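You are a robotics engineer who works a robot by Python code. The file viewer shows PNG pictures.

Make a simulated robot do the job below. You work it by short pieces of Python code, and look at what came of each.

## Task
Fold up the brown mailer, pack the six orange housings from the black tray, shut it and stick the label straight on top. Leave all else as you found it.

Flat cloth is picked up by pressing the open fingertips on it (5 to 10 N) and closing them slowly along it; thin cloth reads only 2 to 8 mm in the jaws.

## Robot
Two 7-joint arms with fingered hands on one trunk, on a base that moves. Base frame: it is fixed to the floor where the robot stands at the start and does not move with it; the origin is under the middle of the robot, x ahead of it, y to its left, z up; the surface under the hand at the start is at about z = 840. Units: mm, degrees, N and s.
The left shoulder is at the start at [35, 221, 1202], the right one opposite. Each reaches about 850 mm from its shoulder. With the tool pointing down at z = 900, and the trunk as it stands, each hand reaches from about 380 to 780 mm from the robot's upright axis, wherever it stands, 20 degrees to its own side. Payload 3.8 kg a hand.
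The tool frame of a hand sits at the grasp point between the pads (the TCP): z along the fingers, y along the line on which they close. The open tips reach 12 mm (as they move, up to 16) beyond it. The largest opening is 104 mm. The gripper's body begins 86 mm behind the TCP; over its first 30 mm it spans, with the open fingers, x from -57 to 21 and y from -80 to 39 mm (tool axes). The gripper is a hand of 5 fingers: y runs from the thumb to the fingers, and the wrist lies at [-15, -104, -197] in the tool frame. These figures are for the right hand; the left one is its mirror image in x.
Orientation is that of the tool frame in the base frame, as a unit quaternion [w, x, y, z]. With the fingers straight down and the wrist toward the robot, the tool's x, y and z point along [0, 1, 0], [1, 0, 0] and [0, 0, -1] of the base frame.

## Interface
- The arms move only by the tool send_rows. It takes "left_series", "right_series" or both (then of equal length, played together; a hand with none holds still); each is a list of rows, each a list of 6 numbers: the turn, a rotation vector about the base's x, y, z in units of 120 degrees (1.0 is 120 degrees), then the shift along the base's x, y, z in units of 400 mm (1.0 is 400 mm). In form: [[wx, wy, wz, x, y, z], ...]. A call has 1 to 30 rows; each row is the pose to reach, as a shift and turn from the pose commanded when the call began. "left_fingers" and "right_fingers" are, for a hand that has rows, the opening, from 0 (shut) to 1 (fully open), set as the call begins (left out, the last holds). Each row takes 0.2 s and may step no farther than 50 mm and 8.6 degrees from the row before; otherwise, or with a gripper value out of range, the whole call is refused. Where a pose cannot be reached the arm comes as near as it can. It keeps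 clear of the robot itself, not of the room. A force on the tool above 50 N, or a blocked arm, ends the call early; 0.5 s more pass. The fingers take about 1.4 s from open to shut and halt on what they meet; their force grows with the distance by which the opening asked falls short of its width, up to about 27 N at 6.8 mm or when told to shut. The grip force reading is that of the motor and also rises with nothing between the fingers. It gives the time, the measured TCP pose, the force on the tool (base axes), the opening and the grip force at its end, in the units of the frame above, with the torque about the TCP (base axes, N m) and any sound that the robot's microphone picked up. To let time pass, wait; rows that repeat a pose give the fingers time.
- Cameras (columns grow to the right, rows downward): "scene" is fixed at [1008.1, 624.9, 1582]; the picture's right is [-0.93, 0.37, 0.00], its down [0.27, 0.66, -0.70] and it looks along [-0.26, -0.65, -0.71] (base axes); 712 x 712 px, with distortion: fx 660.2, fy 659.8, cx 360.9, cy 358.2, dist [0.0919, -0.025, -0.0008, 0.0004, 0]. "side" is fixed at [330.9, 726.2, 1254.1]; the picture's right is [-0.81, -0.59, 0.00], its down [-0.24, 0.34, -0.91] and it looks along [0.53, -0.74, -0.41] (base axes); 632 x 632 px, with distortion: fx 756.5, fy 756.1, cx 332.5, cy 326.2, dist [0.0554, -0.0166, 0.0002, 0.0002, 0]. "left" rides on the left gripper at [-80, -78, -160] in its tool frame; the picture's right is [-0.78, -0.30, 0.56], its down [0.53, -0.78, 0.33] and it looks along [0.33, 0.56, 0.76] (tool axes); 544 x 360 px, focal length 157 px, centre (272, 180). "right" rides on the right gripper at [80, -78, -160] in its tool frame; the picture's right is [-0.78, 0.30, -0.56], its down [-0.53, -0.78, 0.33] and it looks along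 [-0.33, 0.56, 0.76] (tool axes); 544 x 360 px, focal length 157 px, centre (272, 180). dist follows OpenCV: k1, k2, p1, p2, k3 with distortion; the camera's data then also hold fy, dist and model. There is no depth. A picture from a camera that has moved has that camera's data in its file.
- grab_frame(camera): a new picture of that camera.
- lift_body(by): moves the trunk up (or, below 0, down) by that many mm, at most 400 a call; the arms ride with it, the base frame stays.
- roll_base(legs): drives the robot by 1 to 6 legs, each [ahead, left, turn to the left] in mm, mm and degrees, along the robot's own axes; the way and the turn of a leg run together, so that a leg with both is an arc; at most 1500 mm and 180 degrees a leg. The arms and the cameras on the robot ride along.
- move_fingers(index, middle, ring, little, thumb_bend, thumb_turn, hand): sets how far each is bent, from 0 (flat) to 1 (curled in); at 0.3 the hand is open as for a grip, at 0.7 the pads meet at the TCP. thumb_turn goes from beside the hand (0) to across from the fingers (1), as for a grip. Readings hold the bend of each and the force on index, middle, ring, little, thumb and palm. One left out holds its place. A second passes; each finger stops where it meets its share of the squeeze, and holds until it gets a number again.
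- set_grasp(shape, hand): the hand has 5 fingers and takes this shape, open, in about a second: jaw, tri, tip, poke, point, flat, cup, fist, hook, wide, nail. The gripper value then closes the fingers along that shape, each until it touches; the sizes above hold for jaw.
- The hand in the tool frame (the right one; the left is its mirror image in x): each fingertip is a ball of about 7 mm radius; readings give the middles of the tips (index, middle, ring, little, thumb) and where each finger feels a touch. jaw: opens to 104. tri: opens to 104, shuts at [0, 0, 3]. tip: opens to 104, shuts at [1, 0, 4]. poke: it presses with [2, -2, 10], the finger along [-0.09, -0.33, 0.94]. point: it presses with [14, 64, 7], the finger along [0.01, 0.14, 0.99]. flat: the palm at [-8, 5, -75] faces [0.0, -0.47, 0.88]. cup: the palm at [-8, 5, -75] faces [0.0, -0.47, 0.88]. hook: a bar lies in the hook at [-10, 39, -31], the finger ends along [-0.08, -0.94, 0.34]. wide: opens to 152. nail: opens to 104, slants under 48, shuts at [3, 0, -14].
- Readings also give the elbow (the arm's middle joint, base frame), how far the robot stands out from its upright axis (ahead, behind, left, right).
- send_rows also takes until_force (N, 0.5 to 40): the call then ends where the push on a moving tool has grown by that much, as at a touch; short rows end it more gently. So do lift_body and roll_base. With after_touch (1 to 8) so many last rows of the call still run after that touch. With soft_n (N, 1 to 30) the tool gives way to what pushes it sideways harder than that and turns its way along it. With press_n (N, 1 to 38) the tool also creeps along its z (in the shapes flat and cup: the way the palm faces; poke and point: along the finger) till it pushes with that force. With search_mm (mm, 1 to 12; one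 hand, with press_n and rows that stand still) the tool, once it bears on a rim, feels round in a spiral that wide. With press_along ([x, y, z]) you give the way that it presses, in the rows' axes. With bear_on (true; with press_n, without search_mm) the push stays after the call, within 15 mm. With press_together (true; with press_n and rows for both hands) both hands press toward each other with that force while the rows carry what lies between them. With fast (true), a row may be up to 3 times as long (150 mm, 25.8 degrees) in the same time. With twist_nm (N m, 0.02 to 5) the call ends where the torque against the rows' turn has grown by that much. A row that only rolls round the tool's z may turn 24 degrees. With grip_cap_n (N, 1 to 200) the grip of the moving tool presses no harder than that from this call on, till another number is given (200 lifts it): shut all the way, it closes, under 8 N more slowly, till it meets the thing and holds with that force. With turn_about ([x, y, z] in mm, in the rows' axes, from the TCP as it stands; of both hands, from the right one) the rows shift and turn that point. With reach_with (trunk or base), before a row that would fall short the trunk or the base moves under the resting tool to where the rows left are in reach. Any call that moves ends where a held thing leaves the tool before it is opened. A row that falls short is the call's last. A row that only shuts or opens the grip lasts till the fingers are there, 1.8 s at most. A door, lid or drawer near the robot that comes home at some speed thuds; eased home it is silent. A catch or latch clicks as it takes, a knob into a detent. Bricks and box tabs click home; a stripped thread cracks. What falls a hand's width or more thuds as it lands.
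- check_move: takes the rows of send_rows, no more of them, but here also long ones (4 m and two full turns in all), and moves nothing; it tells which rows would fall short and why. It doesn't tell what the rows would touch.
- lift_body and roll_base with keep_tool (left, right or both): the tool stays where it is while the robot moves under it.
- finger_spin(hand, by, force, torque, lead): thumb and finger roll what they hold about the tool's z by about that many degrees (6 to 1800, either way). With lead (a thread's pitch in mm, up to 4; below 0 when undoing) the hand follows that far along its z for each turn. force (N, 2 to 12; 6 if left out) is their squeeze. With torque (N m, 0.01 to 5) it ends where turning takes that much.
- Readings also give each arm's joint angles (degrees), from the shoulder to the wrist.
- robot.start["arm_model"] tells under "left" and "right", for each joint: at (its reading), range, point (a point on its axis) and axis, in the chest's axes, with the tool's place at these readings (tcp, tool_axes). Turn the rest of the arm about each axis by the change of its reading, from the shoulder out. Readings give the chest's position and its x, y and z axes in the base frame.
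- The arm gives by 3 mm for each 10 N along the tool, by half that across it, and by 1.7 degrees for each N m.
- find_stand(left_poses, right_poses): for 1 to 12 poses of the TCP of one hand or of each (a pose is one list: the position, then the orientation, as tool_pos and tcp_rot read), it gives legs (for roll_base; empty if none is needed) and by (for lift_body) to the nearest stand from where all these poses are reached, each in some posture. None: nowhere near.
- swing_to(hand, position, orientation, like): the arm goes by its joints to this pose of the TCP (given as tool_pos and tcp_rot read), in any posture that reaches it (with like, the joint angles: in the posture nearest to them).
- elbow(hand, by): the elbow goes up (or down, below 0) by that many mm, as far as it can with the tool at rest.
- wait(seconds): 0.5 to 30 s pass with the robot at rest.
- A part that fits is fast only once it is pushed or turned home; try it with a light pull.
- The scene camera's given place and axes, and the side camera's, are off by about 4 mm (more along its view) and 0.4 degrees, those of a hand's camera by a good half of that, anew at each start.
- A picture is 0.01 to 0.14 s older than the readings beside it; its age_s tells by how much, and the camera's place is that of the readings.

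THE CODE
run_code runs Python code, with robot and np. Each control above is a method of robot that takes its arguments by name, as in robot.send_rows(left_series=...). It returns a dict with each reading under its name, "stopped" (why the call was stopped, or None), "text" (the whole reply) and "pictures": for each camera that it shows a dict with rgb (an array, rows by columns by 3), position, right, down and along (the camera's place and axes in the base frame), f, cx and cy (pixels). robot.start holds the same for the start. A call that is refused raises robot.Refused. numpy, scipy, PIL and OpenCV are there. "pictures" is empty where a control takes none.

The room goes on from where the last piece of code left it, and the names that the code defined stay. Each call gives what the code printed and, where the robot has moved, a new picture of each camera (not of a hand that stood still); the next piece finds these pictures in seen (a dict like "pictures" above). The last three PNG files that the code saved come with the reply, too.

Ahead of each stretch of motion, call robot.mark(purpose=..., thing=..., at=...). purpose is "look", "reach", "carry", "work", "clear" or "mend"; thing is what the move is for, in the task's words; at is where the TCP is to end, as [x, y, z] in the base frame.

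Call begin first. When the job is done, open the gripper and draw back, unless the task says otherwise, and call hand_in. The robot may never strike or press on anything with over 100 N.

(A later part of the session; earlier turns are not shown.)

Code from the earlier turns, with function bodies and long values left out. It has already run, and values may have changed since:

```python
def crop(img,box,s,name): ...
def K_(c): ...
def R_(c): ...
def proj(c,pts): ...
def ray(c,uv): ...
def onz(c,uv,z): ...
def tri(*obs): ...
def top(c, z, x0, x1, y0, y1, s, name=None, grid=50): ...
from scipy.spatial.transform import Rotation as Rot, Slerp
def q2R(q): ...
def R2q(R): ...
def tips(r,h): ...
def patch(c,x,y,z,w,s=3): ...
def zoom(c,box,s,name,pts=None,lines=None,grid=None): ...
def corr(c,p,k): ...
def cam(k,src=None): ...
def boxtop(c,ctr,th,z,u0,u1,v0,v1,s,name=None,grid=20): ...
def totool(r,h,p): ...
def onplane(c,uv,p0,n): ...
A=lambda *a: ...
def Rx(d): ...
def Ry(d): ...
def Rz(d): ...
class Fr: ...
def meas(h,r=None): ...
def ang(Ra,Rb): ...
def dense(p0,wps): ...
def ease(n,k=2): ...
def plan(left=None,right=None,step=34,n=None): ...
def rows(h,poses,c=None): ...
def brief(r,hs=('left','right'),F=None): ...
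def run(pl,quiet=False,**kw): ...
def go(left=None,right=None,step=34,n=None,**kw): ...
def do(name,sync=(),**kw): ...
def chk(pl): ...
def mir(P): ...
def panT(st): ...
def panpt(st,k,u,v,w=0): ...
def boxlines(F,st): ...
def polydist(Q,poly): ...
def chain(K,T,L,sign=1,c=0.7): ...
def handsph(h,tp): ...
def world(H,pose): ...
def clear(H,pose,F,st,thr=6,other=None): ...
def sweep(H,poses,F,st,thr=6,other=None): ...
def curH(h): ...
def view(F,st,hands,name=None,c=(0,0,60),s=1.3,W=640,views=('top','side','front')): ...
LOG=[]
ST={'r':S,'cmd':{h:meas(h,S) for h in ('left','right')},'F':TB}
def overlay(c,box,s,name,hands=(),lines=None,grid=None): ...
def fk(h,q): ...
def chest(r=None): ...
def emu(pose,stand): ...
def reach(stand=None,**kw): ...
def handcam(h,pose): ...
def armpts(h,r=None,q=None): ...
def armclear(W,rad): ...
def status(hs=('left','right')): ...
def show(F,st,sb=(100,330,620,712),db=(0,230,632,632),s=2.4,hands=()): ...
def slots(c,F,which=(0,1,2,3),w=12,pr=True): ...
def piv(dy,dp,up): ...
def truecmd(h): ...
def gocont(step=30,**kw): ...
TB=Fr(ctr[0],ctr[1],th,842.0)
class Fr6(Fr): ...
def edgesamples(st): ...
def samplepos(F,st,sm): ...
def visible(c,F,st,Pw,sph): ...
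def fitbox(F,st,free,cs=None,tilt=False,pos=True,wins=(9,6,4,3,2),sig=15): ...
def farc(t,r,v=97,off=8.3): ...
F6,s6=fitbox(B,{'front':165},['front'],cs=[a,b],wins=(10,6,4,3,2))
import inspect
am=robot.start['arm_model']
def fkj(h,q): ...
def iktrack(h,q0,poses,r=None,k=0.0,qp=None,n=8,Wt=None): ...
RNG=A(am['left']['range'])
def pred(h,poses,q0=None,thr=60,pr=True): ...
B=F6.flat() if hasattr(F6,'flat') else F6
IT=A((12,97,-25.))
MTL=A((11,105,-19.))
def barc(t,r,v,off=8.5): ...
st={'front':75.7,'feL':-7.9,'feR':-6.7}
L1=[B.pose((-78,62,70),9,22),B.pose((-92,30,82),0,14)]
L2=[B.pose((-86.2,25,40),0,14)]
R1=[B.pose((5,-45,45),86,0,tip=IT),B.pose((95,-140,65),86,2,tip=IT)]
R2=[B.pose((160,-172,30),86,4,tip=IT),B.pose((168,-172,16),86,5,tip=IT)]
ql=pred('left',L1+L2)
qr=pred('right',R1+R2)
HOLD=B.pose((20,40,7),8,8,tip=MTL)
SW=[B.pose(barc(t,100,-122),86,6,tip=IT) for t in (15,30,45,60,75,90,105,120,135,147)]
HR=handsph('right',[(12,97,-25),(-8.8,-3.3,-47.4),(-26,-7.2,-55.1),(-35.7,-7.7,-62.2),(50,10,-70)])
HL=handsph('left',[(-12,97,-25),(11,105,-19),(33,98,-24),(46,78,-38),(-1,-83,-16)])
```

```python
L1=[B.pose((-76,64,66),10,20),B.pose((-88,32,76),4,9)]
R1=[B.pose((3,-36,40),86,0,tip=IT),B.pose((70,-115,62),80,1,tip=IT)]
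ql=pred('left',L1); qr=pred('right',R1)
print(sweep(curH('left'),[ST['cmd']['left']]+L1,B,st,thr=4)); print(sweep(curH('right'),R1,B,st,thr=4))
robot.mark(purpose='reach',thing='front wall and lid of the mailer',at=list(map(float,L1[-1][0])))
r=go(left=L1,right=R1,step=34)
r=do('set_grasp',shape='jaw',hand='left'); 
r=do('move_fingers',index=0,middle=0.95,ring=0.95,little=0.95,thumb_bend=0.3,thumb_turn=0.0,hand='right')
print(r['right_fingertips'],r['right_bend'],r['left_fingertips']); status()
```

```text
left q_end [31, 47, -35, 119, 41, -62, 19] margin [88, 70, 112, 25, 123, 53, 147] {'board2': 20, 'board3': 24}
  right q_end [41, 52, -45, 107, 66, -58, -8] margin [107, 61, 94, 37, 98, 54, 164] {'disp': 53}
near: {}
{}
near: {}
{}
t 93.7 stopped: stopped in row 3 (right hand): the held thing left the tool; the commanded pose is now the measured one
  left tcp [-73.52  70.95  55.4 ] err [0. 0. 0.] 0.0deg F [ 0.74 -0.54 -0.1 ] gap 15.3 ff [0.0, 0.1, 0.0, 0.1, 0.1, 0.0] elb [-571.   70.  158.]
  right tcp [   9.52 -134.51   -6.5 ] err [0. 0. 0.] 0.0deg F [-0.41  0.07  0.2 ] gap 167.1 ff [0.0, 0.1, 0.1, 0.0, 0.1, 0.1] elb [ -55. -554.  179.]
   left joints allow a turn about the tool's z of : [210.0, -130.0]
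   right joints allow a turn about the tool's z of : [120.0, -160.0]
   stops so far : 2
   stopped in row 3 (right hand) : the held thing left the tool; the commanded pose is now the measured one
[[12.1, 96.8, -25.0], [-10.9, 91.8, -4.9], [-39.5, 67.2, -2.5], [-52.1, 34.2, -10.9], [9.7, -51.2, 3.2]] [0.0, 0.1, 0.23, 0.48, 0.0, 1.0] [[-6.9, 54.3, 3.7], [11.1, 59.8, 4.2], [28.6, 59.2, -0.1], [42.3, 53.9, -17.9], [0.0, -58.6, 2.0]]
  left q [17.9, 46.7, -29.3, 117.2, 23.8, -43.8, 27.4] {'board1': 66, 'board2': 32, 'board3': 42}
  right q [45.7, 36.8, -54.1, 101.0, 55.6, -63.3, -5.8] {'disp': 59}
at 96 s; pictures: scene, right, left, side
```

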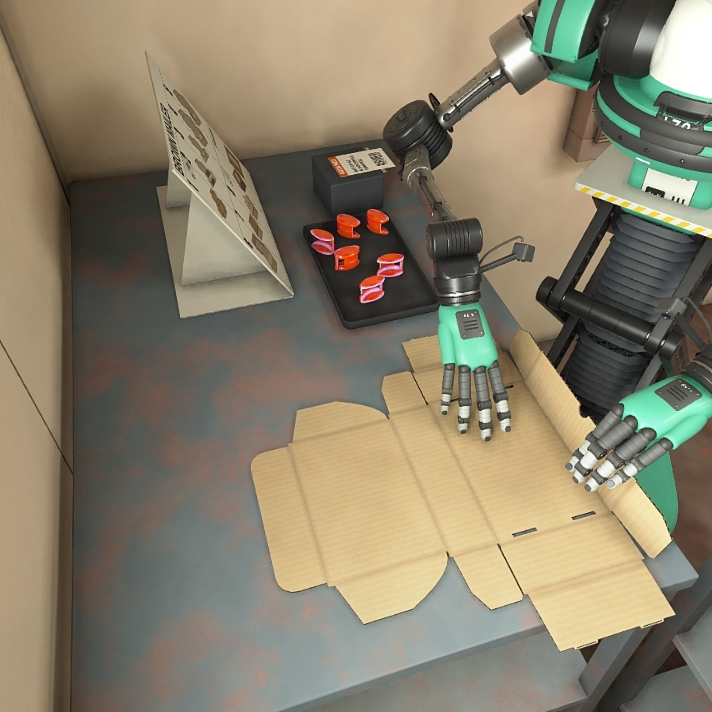

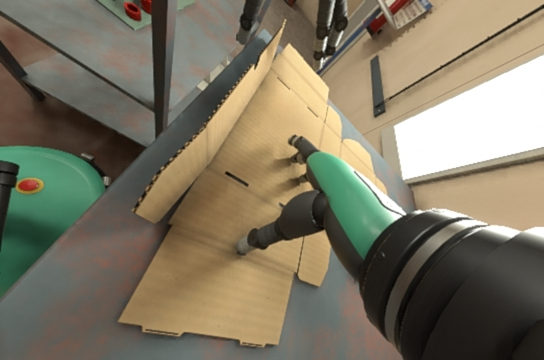

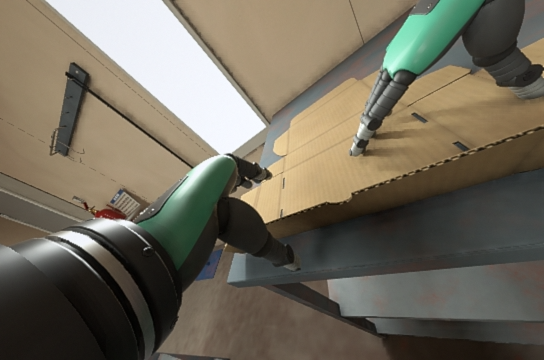

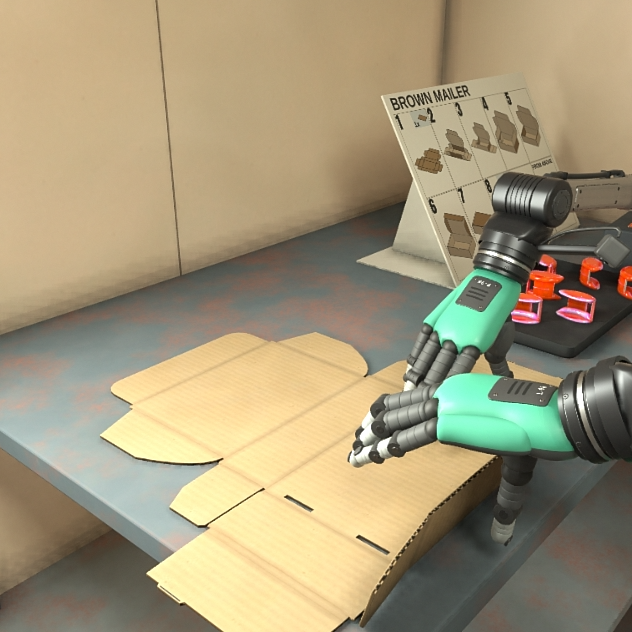

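```python
def must(r):
    if r['stopped']: raise RuntimeError('stopped: '+str(r['stopped']))
    return r
brief(ST['r'])
F6,st=fitbox(F6.flat().sub(3,-12,0),st,['front','feL','feR'],wins=(14,9,6,4,3,2))
B=F6.flat(); ST['F']=B
print(TB.inv(B.p(0,0,0)))
a,b=show(B,st)
```

```text
t 95.9 stopped: None
  left tcp [-76.14  69.84  55.6 ] err [-2.62 -1.11  0.2 ] 0.3deg F [0.18 0.21 0.2 ] gap 102.6 ff [0.1, 0.0, 0.0, 0.0, 0.0, 0.0] elb [-571.   70.  158.]
  right tcp [   9.05 -133.65    6.3 ] err [-0.47  0.87 12.8 ] 0.7deg F [-4.15 -4.64 25.7 ] gap 135.3 ff [0.0, 0.5, 7.1, 0.1, 17.9, 0.1] elb [ -51. -553.  180.]
   left_mean force : [-0.04, -0.15, 0.01]
   right_mean force : [-0.13, -1.85, 12.11]
   right_touch : [None, [-11.0, 91.1, -0.2], [-37.1, 72.9, 3.8], None, [4.5, -57.4, 7.8]]
   stops so far : 2
Fr6([615.8, 200.4, 842.0, -4.7, 0.0, 0.0]) {'front': 75.2, 'feL': -7.7, 'feR': -6.6} med 0.04 n 450
[-156.64   27.68    0.  ]
at 96 s; pictures: a.png, b.png
```

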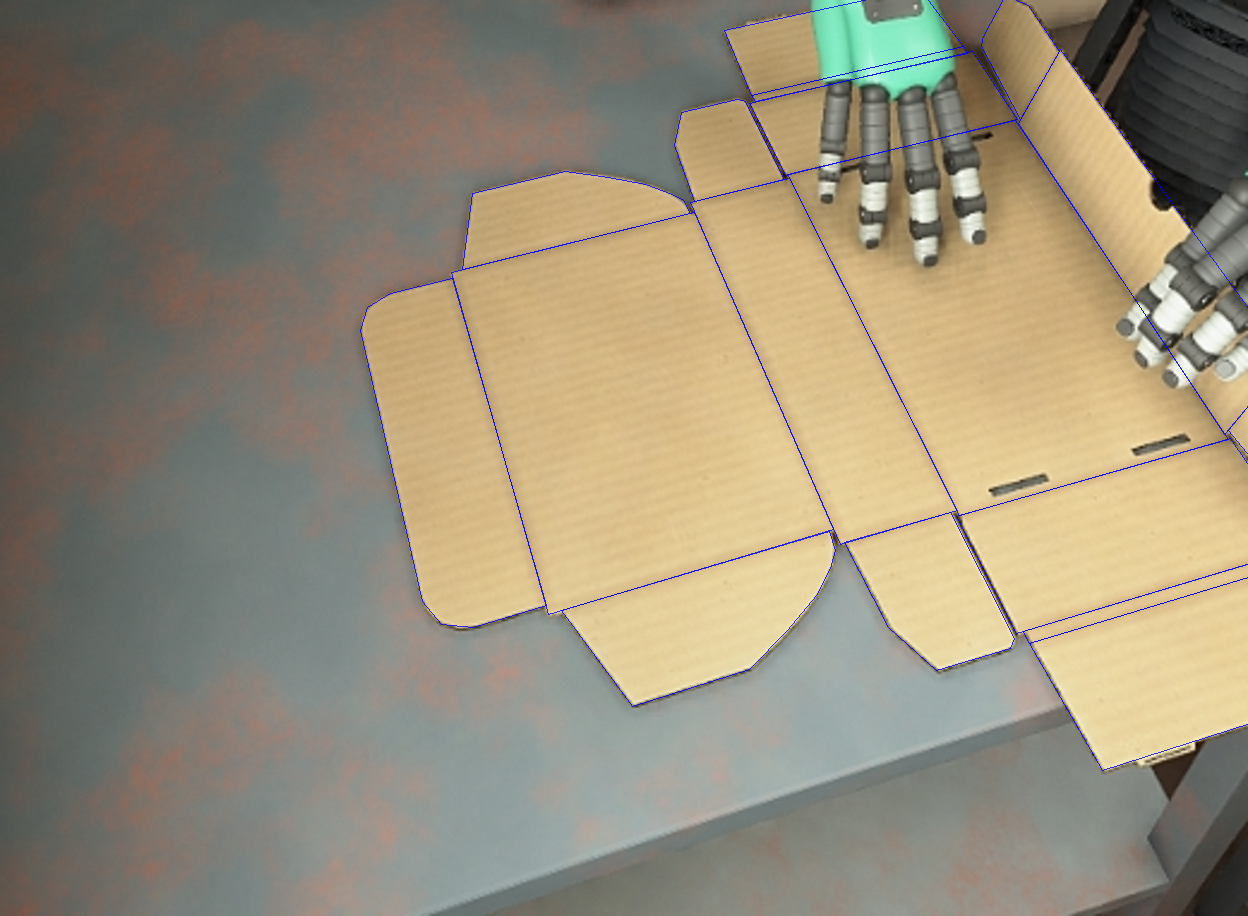

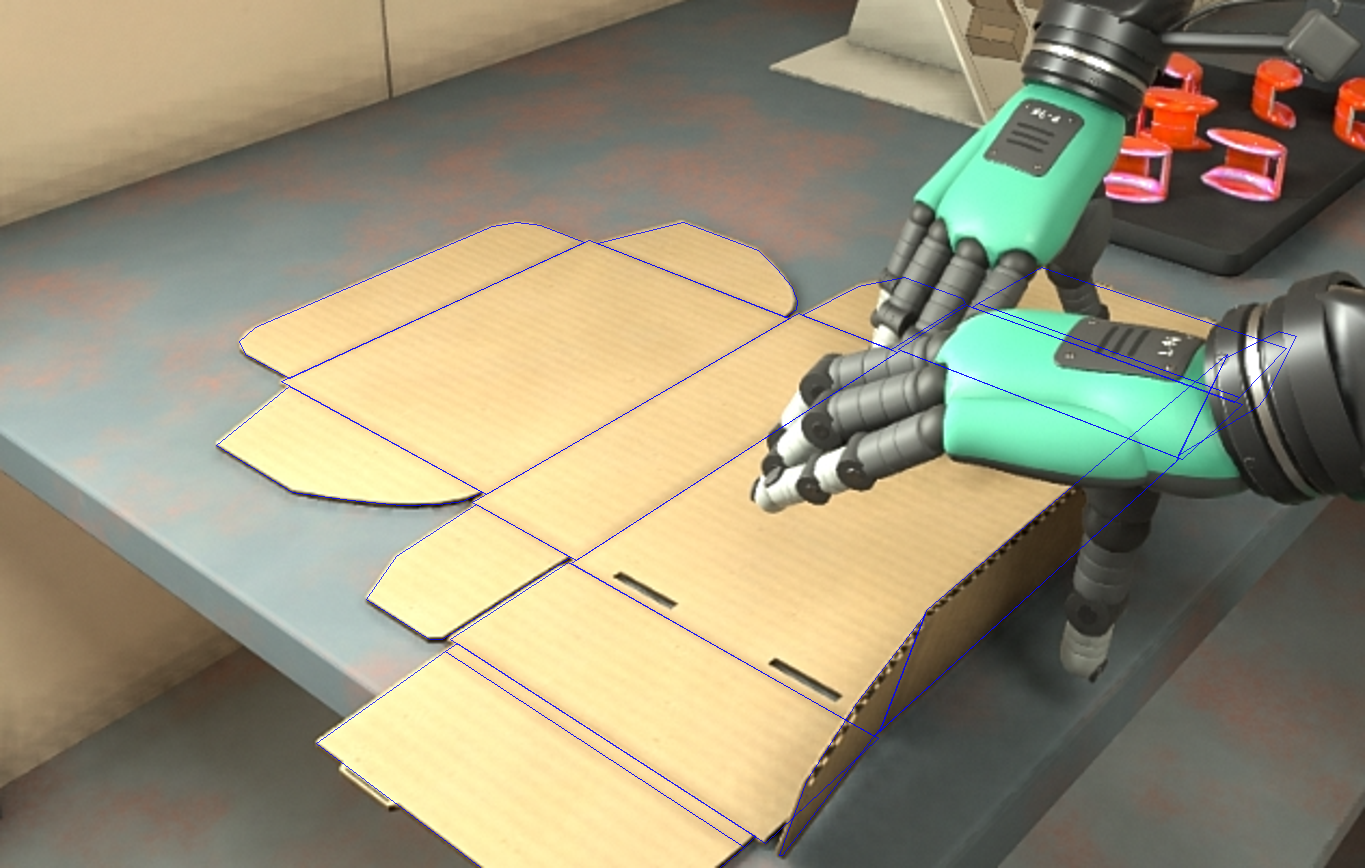

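```python
pR=B.inv(ST['cmd']['right'][0]+ST['cmd']['right'][1]@IT); print(pR)
L1=[B.pose((-82,48,50),7,16),B.pose((-84.5,27,41),1,10)]
R1=[B.pose(pR+A((3,-2,42)),84,0,tip=IT),B.pose((75,-115,68),79,1,tip=IT)]
ql=pred('left',L1); qr=pred('right',R1)
print(sweep(curH('left'),[ST['cmd']['left']]+L1,B,st,thr=4))
robot.mark(purpose='reach',thing='front wall and lid of the mailer',at=list(map(float,L1[-1][0])))
r=must(gocont(left=L1,right=R1,step=30))
print(r['right_fingertips'],r['right_bend'],r['right_finger forces']); status()
```

```text
[  3.41 -28.28  13.35]
  left q_end [28, 46, -38, 116, 39, -56, 16] margin [89, 69, 109, 26, 125, 59, 149] {'board2': 23, 'board3': 33}
  right q_end [40, 54, -44, 108, 66, -58, -7] margin [106, 62, 95, 36, 98, 52, 165] {'disp': 55}
near: {}
{}
t 97.0 stopped: stopped in row 4 (right hand): the held thing left the tool; the commanded pose is now the measured one
  left tcp [-77.19  62.83  52.8 ] err [0. 0. 0.] 0.0deg F [-0.01  0.1   0.2 ] gap 102.6 ff [0.1, 0.0, 0.0, 0.0, 0.0, 0.1] elb [-569.   77.  161.]
  right tcp [   7.12 -128.22   24.9 ] err [0. 0. 0.] 0.0deg F [-0.1  -0.01  0.  ] gap 108.7 ff [0.0, 0.1, 0.0, 0.0, 0.0, 0.0] elb [ -51. -557.  184.]
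   left joints allow a turn about the tool's z of : [210.0, -120.0]
   right joints allow a turn about the tool's z of : [100.0, -170.0]
   stops so far : 2
   stopped in row 4 (right hand) : the held thing left the tool; the commanded pose is now the measured one
t 98.7 stopped: None
  left tcp [-85.17  25.65  41.  ] err [-0.67 -1.35  0.  ] 0.2deg F [-0.52 -1.05  0.7 ] gap 102.6 ff [0.0, 0.0, 0.0, 0.0, 0.0, 0.1] elb [-544.   87.  170.]
  right tcp [  67.31 -213.68   41.6 ] err [-1.05 -1.62  0.29] 0.2deg F [-0.51  0.16  0.5 ] gap 110.5 ff [0.0, 0.0, 0.0, 0.1, 0.1, 0.1] elb [ -59. -628.  214.]
   left joints allow a turn about the tool's z of : [190.0, -110.0]
   right joints allow a turn about the tool's z of : [100.0, -170.0]
   stops so far : 2
[[12.1, 96.8, -25.0], [-11.4, 80.1, 2.4], [-38.9, 53.1, 3.6], [-30.5, -17.6, -44.3], [52.2, -20.9, -5.5]] [0.0, 0.17, 0.33, 0.88, 0.38, 0.58] [0.0, 0.0, 0.0, 0.1, 0.1, 0.1]
  left q [27.5, 46.5, -37.3, 117.3, 38.9, -56.3, 16.5] {'board1': 68, 'board2': 23, 'board3': 34}
  right q [38.8, 54.2, -43.1, 109.1, 65.6, -58.4, -7.0] {'disp': 66}
at 99 s; pictures: scene, right, left, side
```

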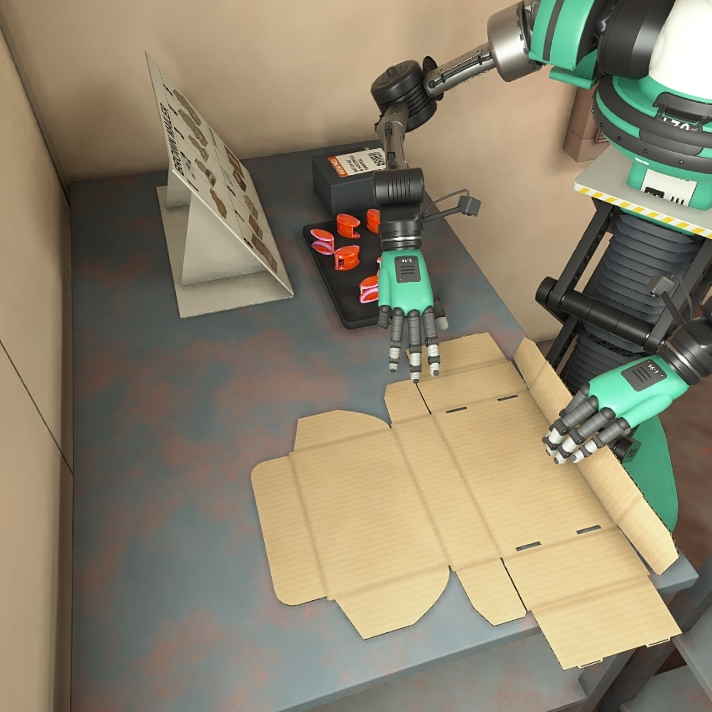

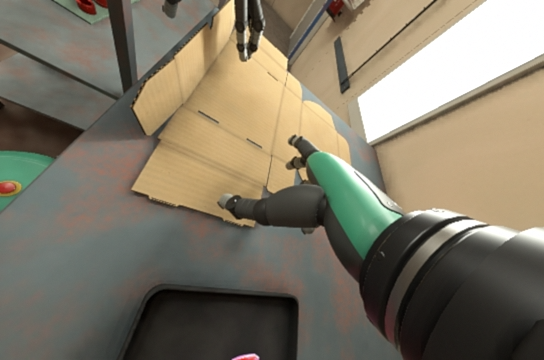

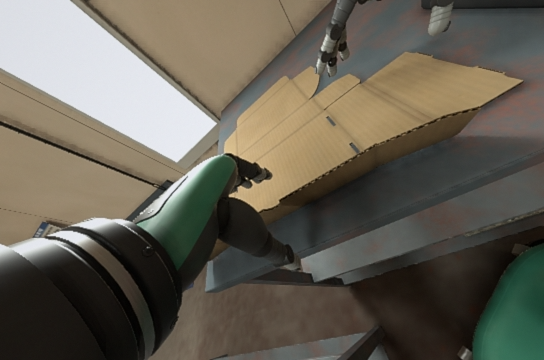

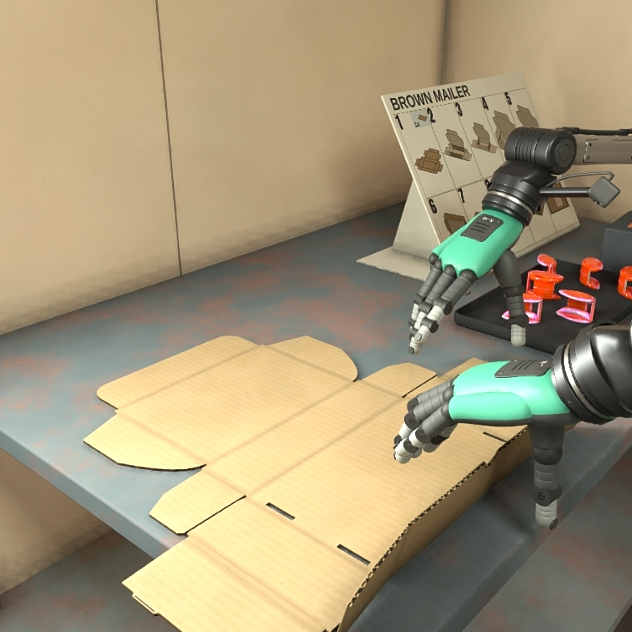

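```python
r=do('move_fingers',index=0,middle=0.95,ring=0.95,little=0.95,thumb_bend=0.75,thumb_turn=0.0,hand='right')
print(r['right_fingertips'],r['right_bend'],r['right_finger forces'])
F6,st=fitbox(B.sub(0,22,0),st,['front','feL','feR'],wins=(16,12,9,6,4,3,2))
B=F6.flat(); ST['F']=B
print(TB.inv(B.p(0,0,0))); brief(ST['r'])
a,b=show(B,st,sb=(200,230,712,712))
```

```text
[[12.1, 96.8, -25.0], [-10.6, 24.4, 8.0], [-27.3, 4.1, -1.5], [-30.0, -13.7, -57.2], [80.8, 19.3, -48.7]] [0.0, 0.55, 0.72, 0.95, 0.8, 0.11] [0.0, 0.0, 0.0, 0.0, 0.1, 0.0]
Fr6([620.6, 218.5, 842.0, -5.3, 0.0, 0.0]) {'front': 75.0, 'feL': -7.4, 'feR': -6.7} med 0.03 n 513
[-153.43   46.16    0.  ]
t 100.0 stopped: None
  left tcp [-88.73   6.57  40.9 ] err [-0.89 -1.08 -0.1 ] 0.2deg F [0.3  0.03 0.2 ] gap 102.6 ff [0.0, 0.1, 0.0, 0.0, 0.0, 0.0] elb [-551.   65.  171.]
  right tcp [  66.34 -231.1    41.7 ] err [-1.07 -1.23  0.39] 0.2deg F [-0.33  0.27  0.5 ] gap 91.4 ff [0.0, 0.0, 0.0, 0.0, 0.1, 0.0] elb [ -55. -647.  216.]
   left_mean force : [-0.11, -0.11, 0.01]
   right_mean force : [0.06, 0.34, -0.03]
   stops so far : 2
at 100 s; pictures: scene, right, side, a.png, b.png
```

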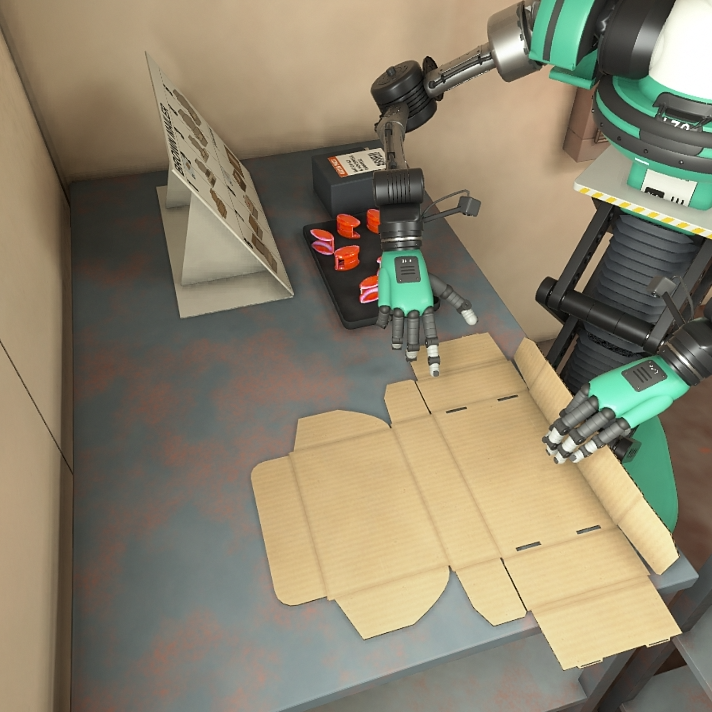

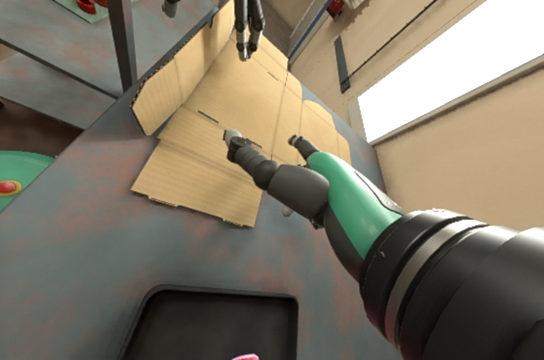

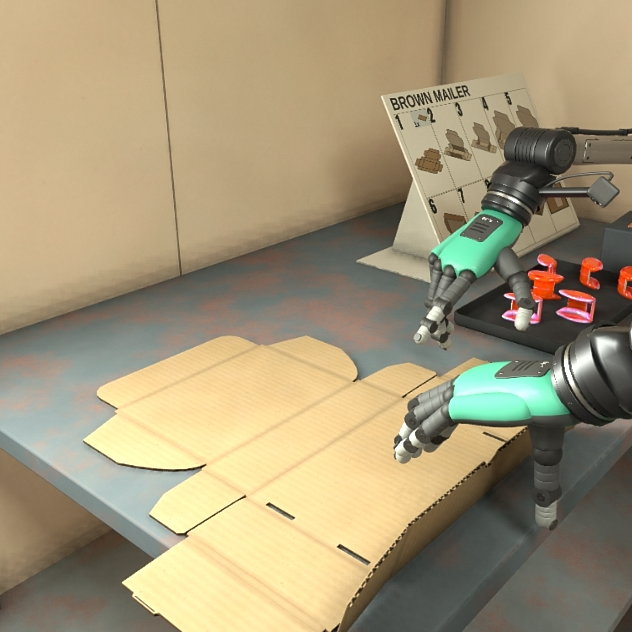

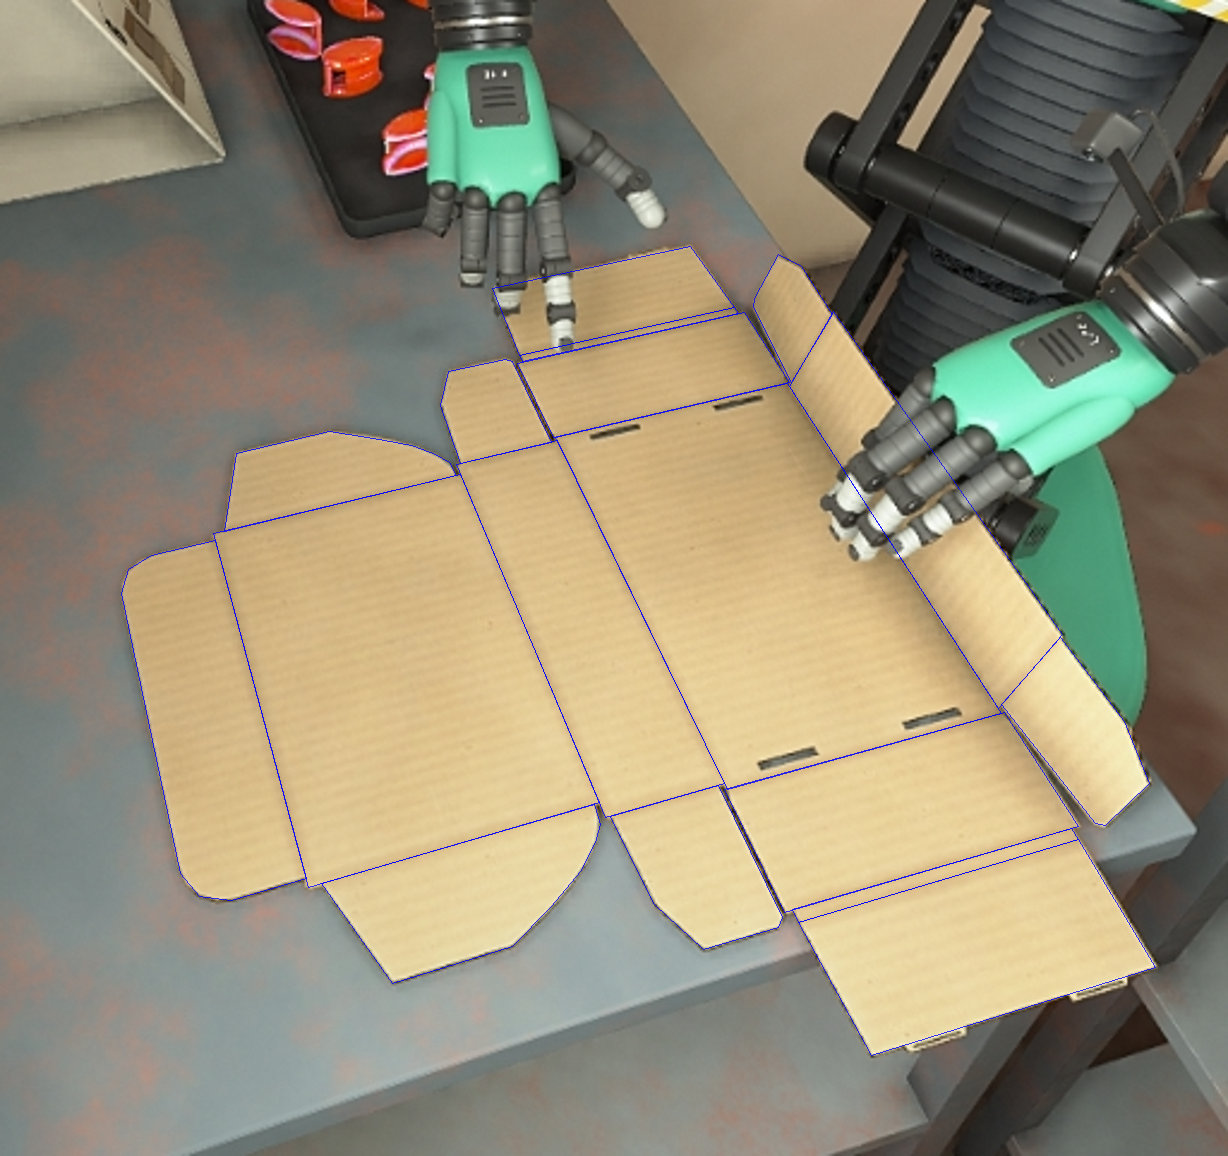

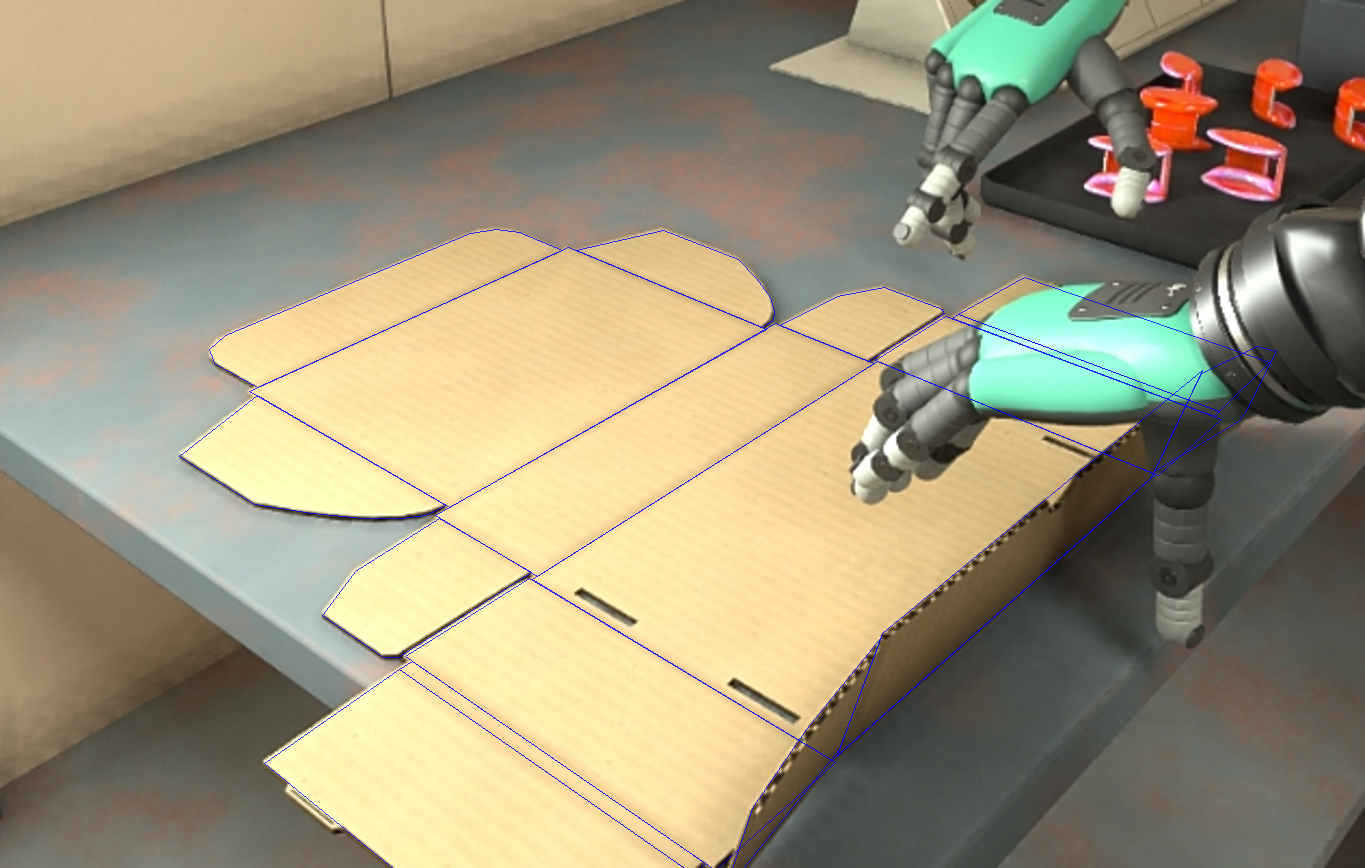

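```python
r=do('move_fingers',index=0,middle=0.95,ring=0.95,little=0.95,thumb_bend=0.25,thumb_turn=0.0,hand='right')
print(r['right_fingertips'],r['right_bend'])
robot.mark(purpose='reach',thing='front wall of the mailer',at=list(map(float,ST['cmd']['left'][0])))
r=must(run({'left':[ST['cmd']['left']]},left_fingers=0,grip_cap_n=15))
print(r['right_fingertips'],r['right_bend'],r['left_touch'],r['left_finger forces'])
F6,st=fitbox(B,st,['front','feL','feR'],tilt=True)
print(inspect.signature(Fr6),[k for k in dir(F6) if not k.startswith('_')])
```

```text
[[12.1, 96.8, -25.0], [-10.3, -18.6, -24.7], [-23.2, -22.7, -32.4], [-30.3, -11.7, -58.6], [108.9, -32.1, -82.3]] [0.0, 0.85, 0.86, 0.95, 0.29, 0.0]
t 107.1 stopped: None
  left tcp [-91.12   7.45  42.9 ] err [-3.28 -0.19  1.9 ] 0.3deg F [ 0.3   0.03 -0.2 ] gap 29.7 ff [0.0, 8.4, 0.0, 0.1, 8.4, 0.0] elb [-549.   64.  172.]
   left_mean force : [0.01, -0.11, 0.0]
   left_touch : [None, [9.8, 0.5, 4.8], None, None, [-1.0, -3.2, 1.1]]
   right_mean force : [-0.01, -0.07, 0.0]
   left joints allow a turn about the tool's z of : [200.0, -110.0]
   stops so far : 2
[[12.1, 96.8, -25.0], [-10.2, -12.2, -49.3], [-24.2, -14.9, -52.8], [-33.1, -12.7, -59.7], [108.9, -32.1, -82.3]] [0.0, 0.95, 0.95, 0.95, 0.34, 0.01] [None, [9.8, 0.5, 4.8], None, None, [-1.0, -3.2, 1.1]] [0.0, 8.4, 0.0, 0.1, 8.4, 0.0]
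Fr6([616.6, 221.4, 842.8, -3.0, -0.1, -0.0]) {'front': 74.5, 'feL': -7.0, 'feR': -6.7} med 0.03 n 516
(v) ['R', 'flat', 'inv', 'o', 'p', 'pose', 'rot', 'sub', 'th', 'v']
at 107 s; pictures: scene, right, left, side
```

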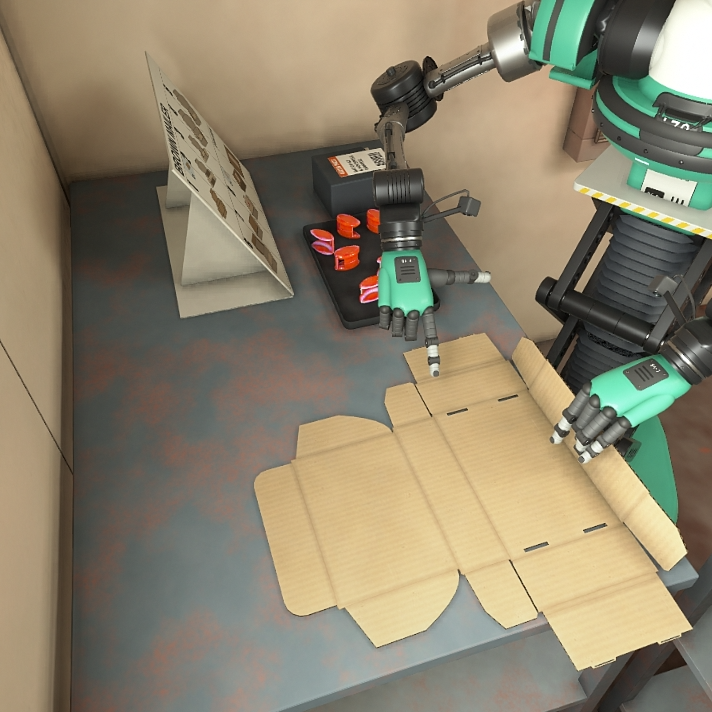

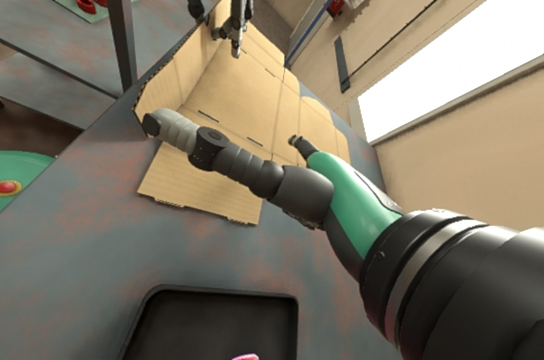

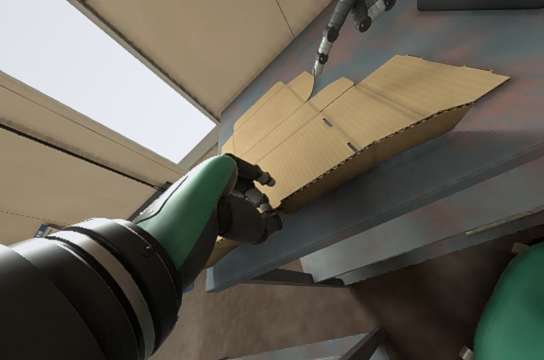

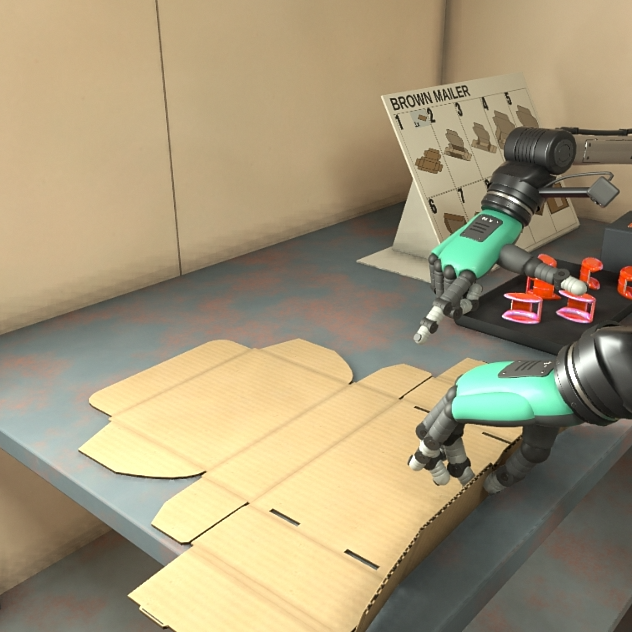

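```python
r=ST['r']; print(r['left_fingertips'],r['left_bend'],r['left_finger_force'],r['clock'],LOG[-2]['clock']); print(r['text'][-600:])
class FrM(Fr6):
    def __init__(s,o,R):
        s.o=A(o);s.R=A(R); s.th=np.degrees(np.arctan2(R[1,0],R[0,0])); s.v=np.r_[s.o,s.th,0,0]
print(F6.o,F6.R,F6.th, B.__dict__)
def carry(pose,F0,F1):
    dR=F1.R@F0.R.T; return (F1.o+dR@(pose[0]-F0.o),dR@pose[1])
B0=F6.flat(); Bt=TB.sub(-168,35,0)
def tilt(F,p,ax,g):
    dR=Rot.from_rotvec(F.R@A(ax)/np.linalg.norm(ax)*np.radians(g)).as_matrix(); c=F.p(*p); return FrM(c+dR@(F.o-c),dR@F.R)
Ft=tilt(Bt,(73,213,0),(0.91,-0.415,0),-6.5)
print([ (k,np.round(Bt.inv(Ft.p(*q)))) for k,q in dict(flap=(172,-144,0),pin=(-87,12,40),inR=(71,-249,0),tuckL=(343,90,0)).items()])
HR=curH('right')
truecmd('left')
LP=[carry(ST['cmd']['left'],B0,Ft)]
R2=[Bt.pose((150,-165,52),74,0,tip=IT),Bt.pose((174,-166,17),72,0,tip=IT)]
print(sweep(HR,[ST['cmd']['right']]+R2,Ft,st,thr=8))
R3=[Bt.pose((178,-142,19),73,1,tip=IT),Bt.pose((178,-122,30),74,5,tip=IT)]
print(sweep(HR,R2[-1:]+R3,Ft,st,thr=6))
pred('left',LP); pred('right',R2+R3)
```

```text
[[-5.8, 44.4, 7.5], [9.9, 5.4, 5.5], [27.0, 24.4, -0.3], [42.5, 40.7, -11.7], [-1.3, -7.7, 0.7]] [0.39, 0.7, 0.58, 0.45, 0.64, 1.0] 14.8 107.1 101.3
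0, 0.0, 0.0, 0.2, 0.0, 0.1]
right_fingertips: [[12.1, 96.8, -25.0], [-10.2, -12.2, -49.3], [-24.2, -14.9, -52.8], [-33.1, -12.7, -59.7], [108.9, -32.1, -82.3]]
right_joint angles: [38.9, 54.1, -43.2, 109.0, 65.6, -58.6, -7.0]
right_elbow: [506.6, -421.1, 1058.5]
left joints allow a turn about the tool's z of: [200.0, -110.0]
trunk travel left (down, up): [-276.0, 181.0]
robot x, y, heading: [159.4, -102.1, 28.1]
stands out: [558.0, 372.0, 501.0, 525.0]
chest position: [151.8, -105.4, 1204.4]
chest axes: [[0.8773, 0.472, -0.087], [-0.4738, 0.8807, 0.0], [0.0766, 0.0412, 0.9962]]
stops so far: 2
[616.55 221.37 842.79] [[ 1.    0.05 -0.  ]
 [-0.05  1.    0.  ]
 [ 0.   -0.    1.  ]] -3.00538695158821 {'o': array([620.55, 218.51, 842.  ]), 'th': np.float64(-5.266048259767045), 'R': array([[ 1.  ,  0.09,  0.  ],
       [-0.09,  1.  , -0.  ],
       [-0.  ,  0.  ,  1.  ]])}
[('flap', array([ 173., -142.,   32.])), ('pin', array([-84.,  18.,  68.])), ('inR', array([  72., -247.,   48.])), ('tuckL', array([343.,  90.,  -0.]))]
near: {}
{}
near: {'indexM-flR': (0.5, 2), 'indexD-flR': (-7.2, 2)}
{('indexM', 'flR'): (0.5, 2), ('indexD', 'flR'): (-7.2, 2)}
  left q_end [31, 48, -35, 118, 51, -60, 14] margin [97, 71, 112, 26, 113, 55, 158] {'board2': 17, 'board3': 21}
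  right q_end [40, 47, -43, 89, 69, -50, -19] margin [103, 70, 104, 43, 94, 59, 153] {'card': 36, 'disp': 50}
at 107 s; pictures: scene, side
```

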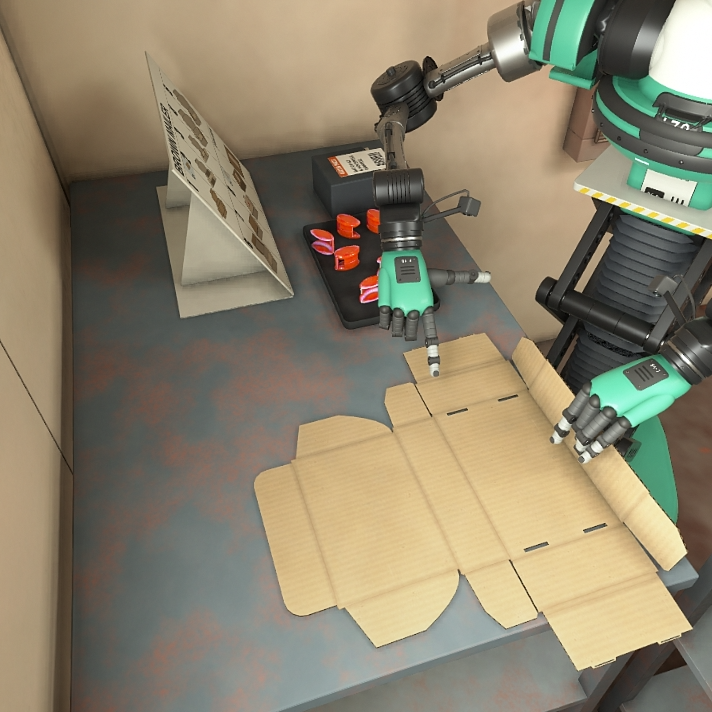

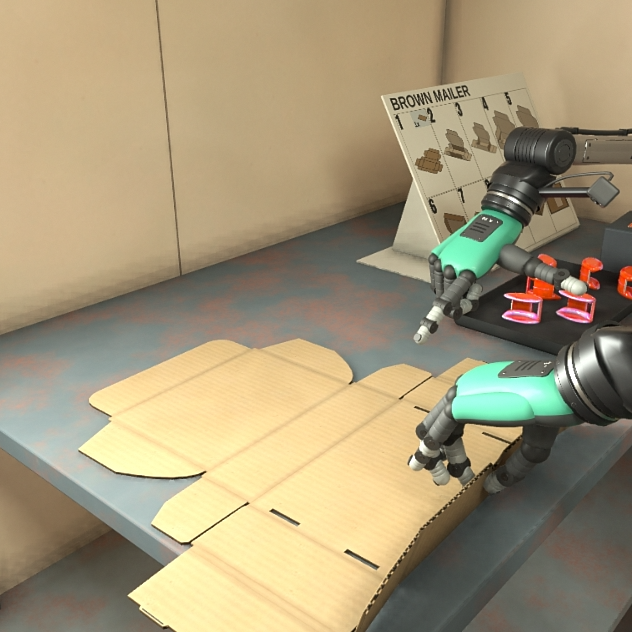

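```python
Bt=TB.sub(-163,35,0)
Ft=tilt(Bt,(73,213,0),(0.91,-0.415,0),-6.8)
LP=[carry(ST['cmd']['left'],B0,Ft)]; LSET=carry(ST['cmd']['left'],B0,Bt)
R2=[Bt.pose((150,-168,55),74,0,tip=IT),Bt.pose((174,-168,17),72,0,tip=IT)]
pred('left',LP)
robot.mark(purpose='work',thing='mailer, tilted to get under the lid',at=list(map(float,LP[-1][0])))
r=must(go(left=LP,right=R2,step=22))
print(r['left_fingertips'],r['left_finger forces'])
Fm=Fr6([Ft.o[0],Ft.o[1],Ft.o[2],Ft.th,0,0]); 
e=Rot.from_matrix(Ft.R).as_euler('ZYX',degrees=True); print(e, Fr6([0,0,0,0,10,0]).R, Fr6([0,0,0,0,0,10]).R)
a,b=show(Ft,st,sb=(200,230,712,712))
```

```text
left q_end [32, 47, -35, 117, 51, -61, 14] margin [98, 70, 112, 27, 113, 54, 158] {'board2': 15, 'board3': 18}
t 109.2 stopped: None
  left tcp [-92.01   1.85  72.  ] err [ 0.42  0.59 -0.44] 0.3deg F [ 0.29  0.13 -0.6 ] gap 30.6 ff [0.0, 9.1, 0.1, 0.1, 9.1, 0.0] elb [-541.   78.  184.]
  right tcp [ 148.66 -274.43   -9.  ] err [ 0.73 -0.41 -1.  ] 0.4deg F [ 0.03 -0.3   0.1 ] gap 155.7 ff [0.0, 0.0, 0.1, 0.0, 0.0, 0.0] elb [ -57. -647.  212.]
   left_touch : [None, [5.4, -1.9, 4.1], None, None, [-1.9, -3.3, 0.9]]
   left joints allow a turn about the tool's z of : [190.0, -80.0]
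   right joints allow a turn about the tool's z of : [120.0, -110.0]
   stops so far : 2
[[-5.8, 44.4, 7.5], [6.6, 3.4, 3.9], [27.0, 24.4, -0.3], [42.5, 40.7, -11.7], [-2.6, -9.1, 1.9]] [0.0, 9.1, 0.1, 0.1, 9.1, 0.0]
[-4.99  2.82 -6.19] [[ 0.98  0.    0.17]
 [ 0.    1.    0.  ]
 [-0.17  0.    0.98]] [[ 1.    0.    0.  ]
 [ 0.    0.98 -0.17]
 [ 0.    0.17  0.98]]
at 109 s; pictures: scene, right, left, side, a.png, b.png
```

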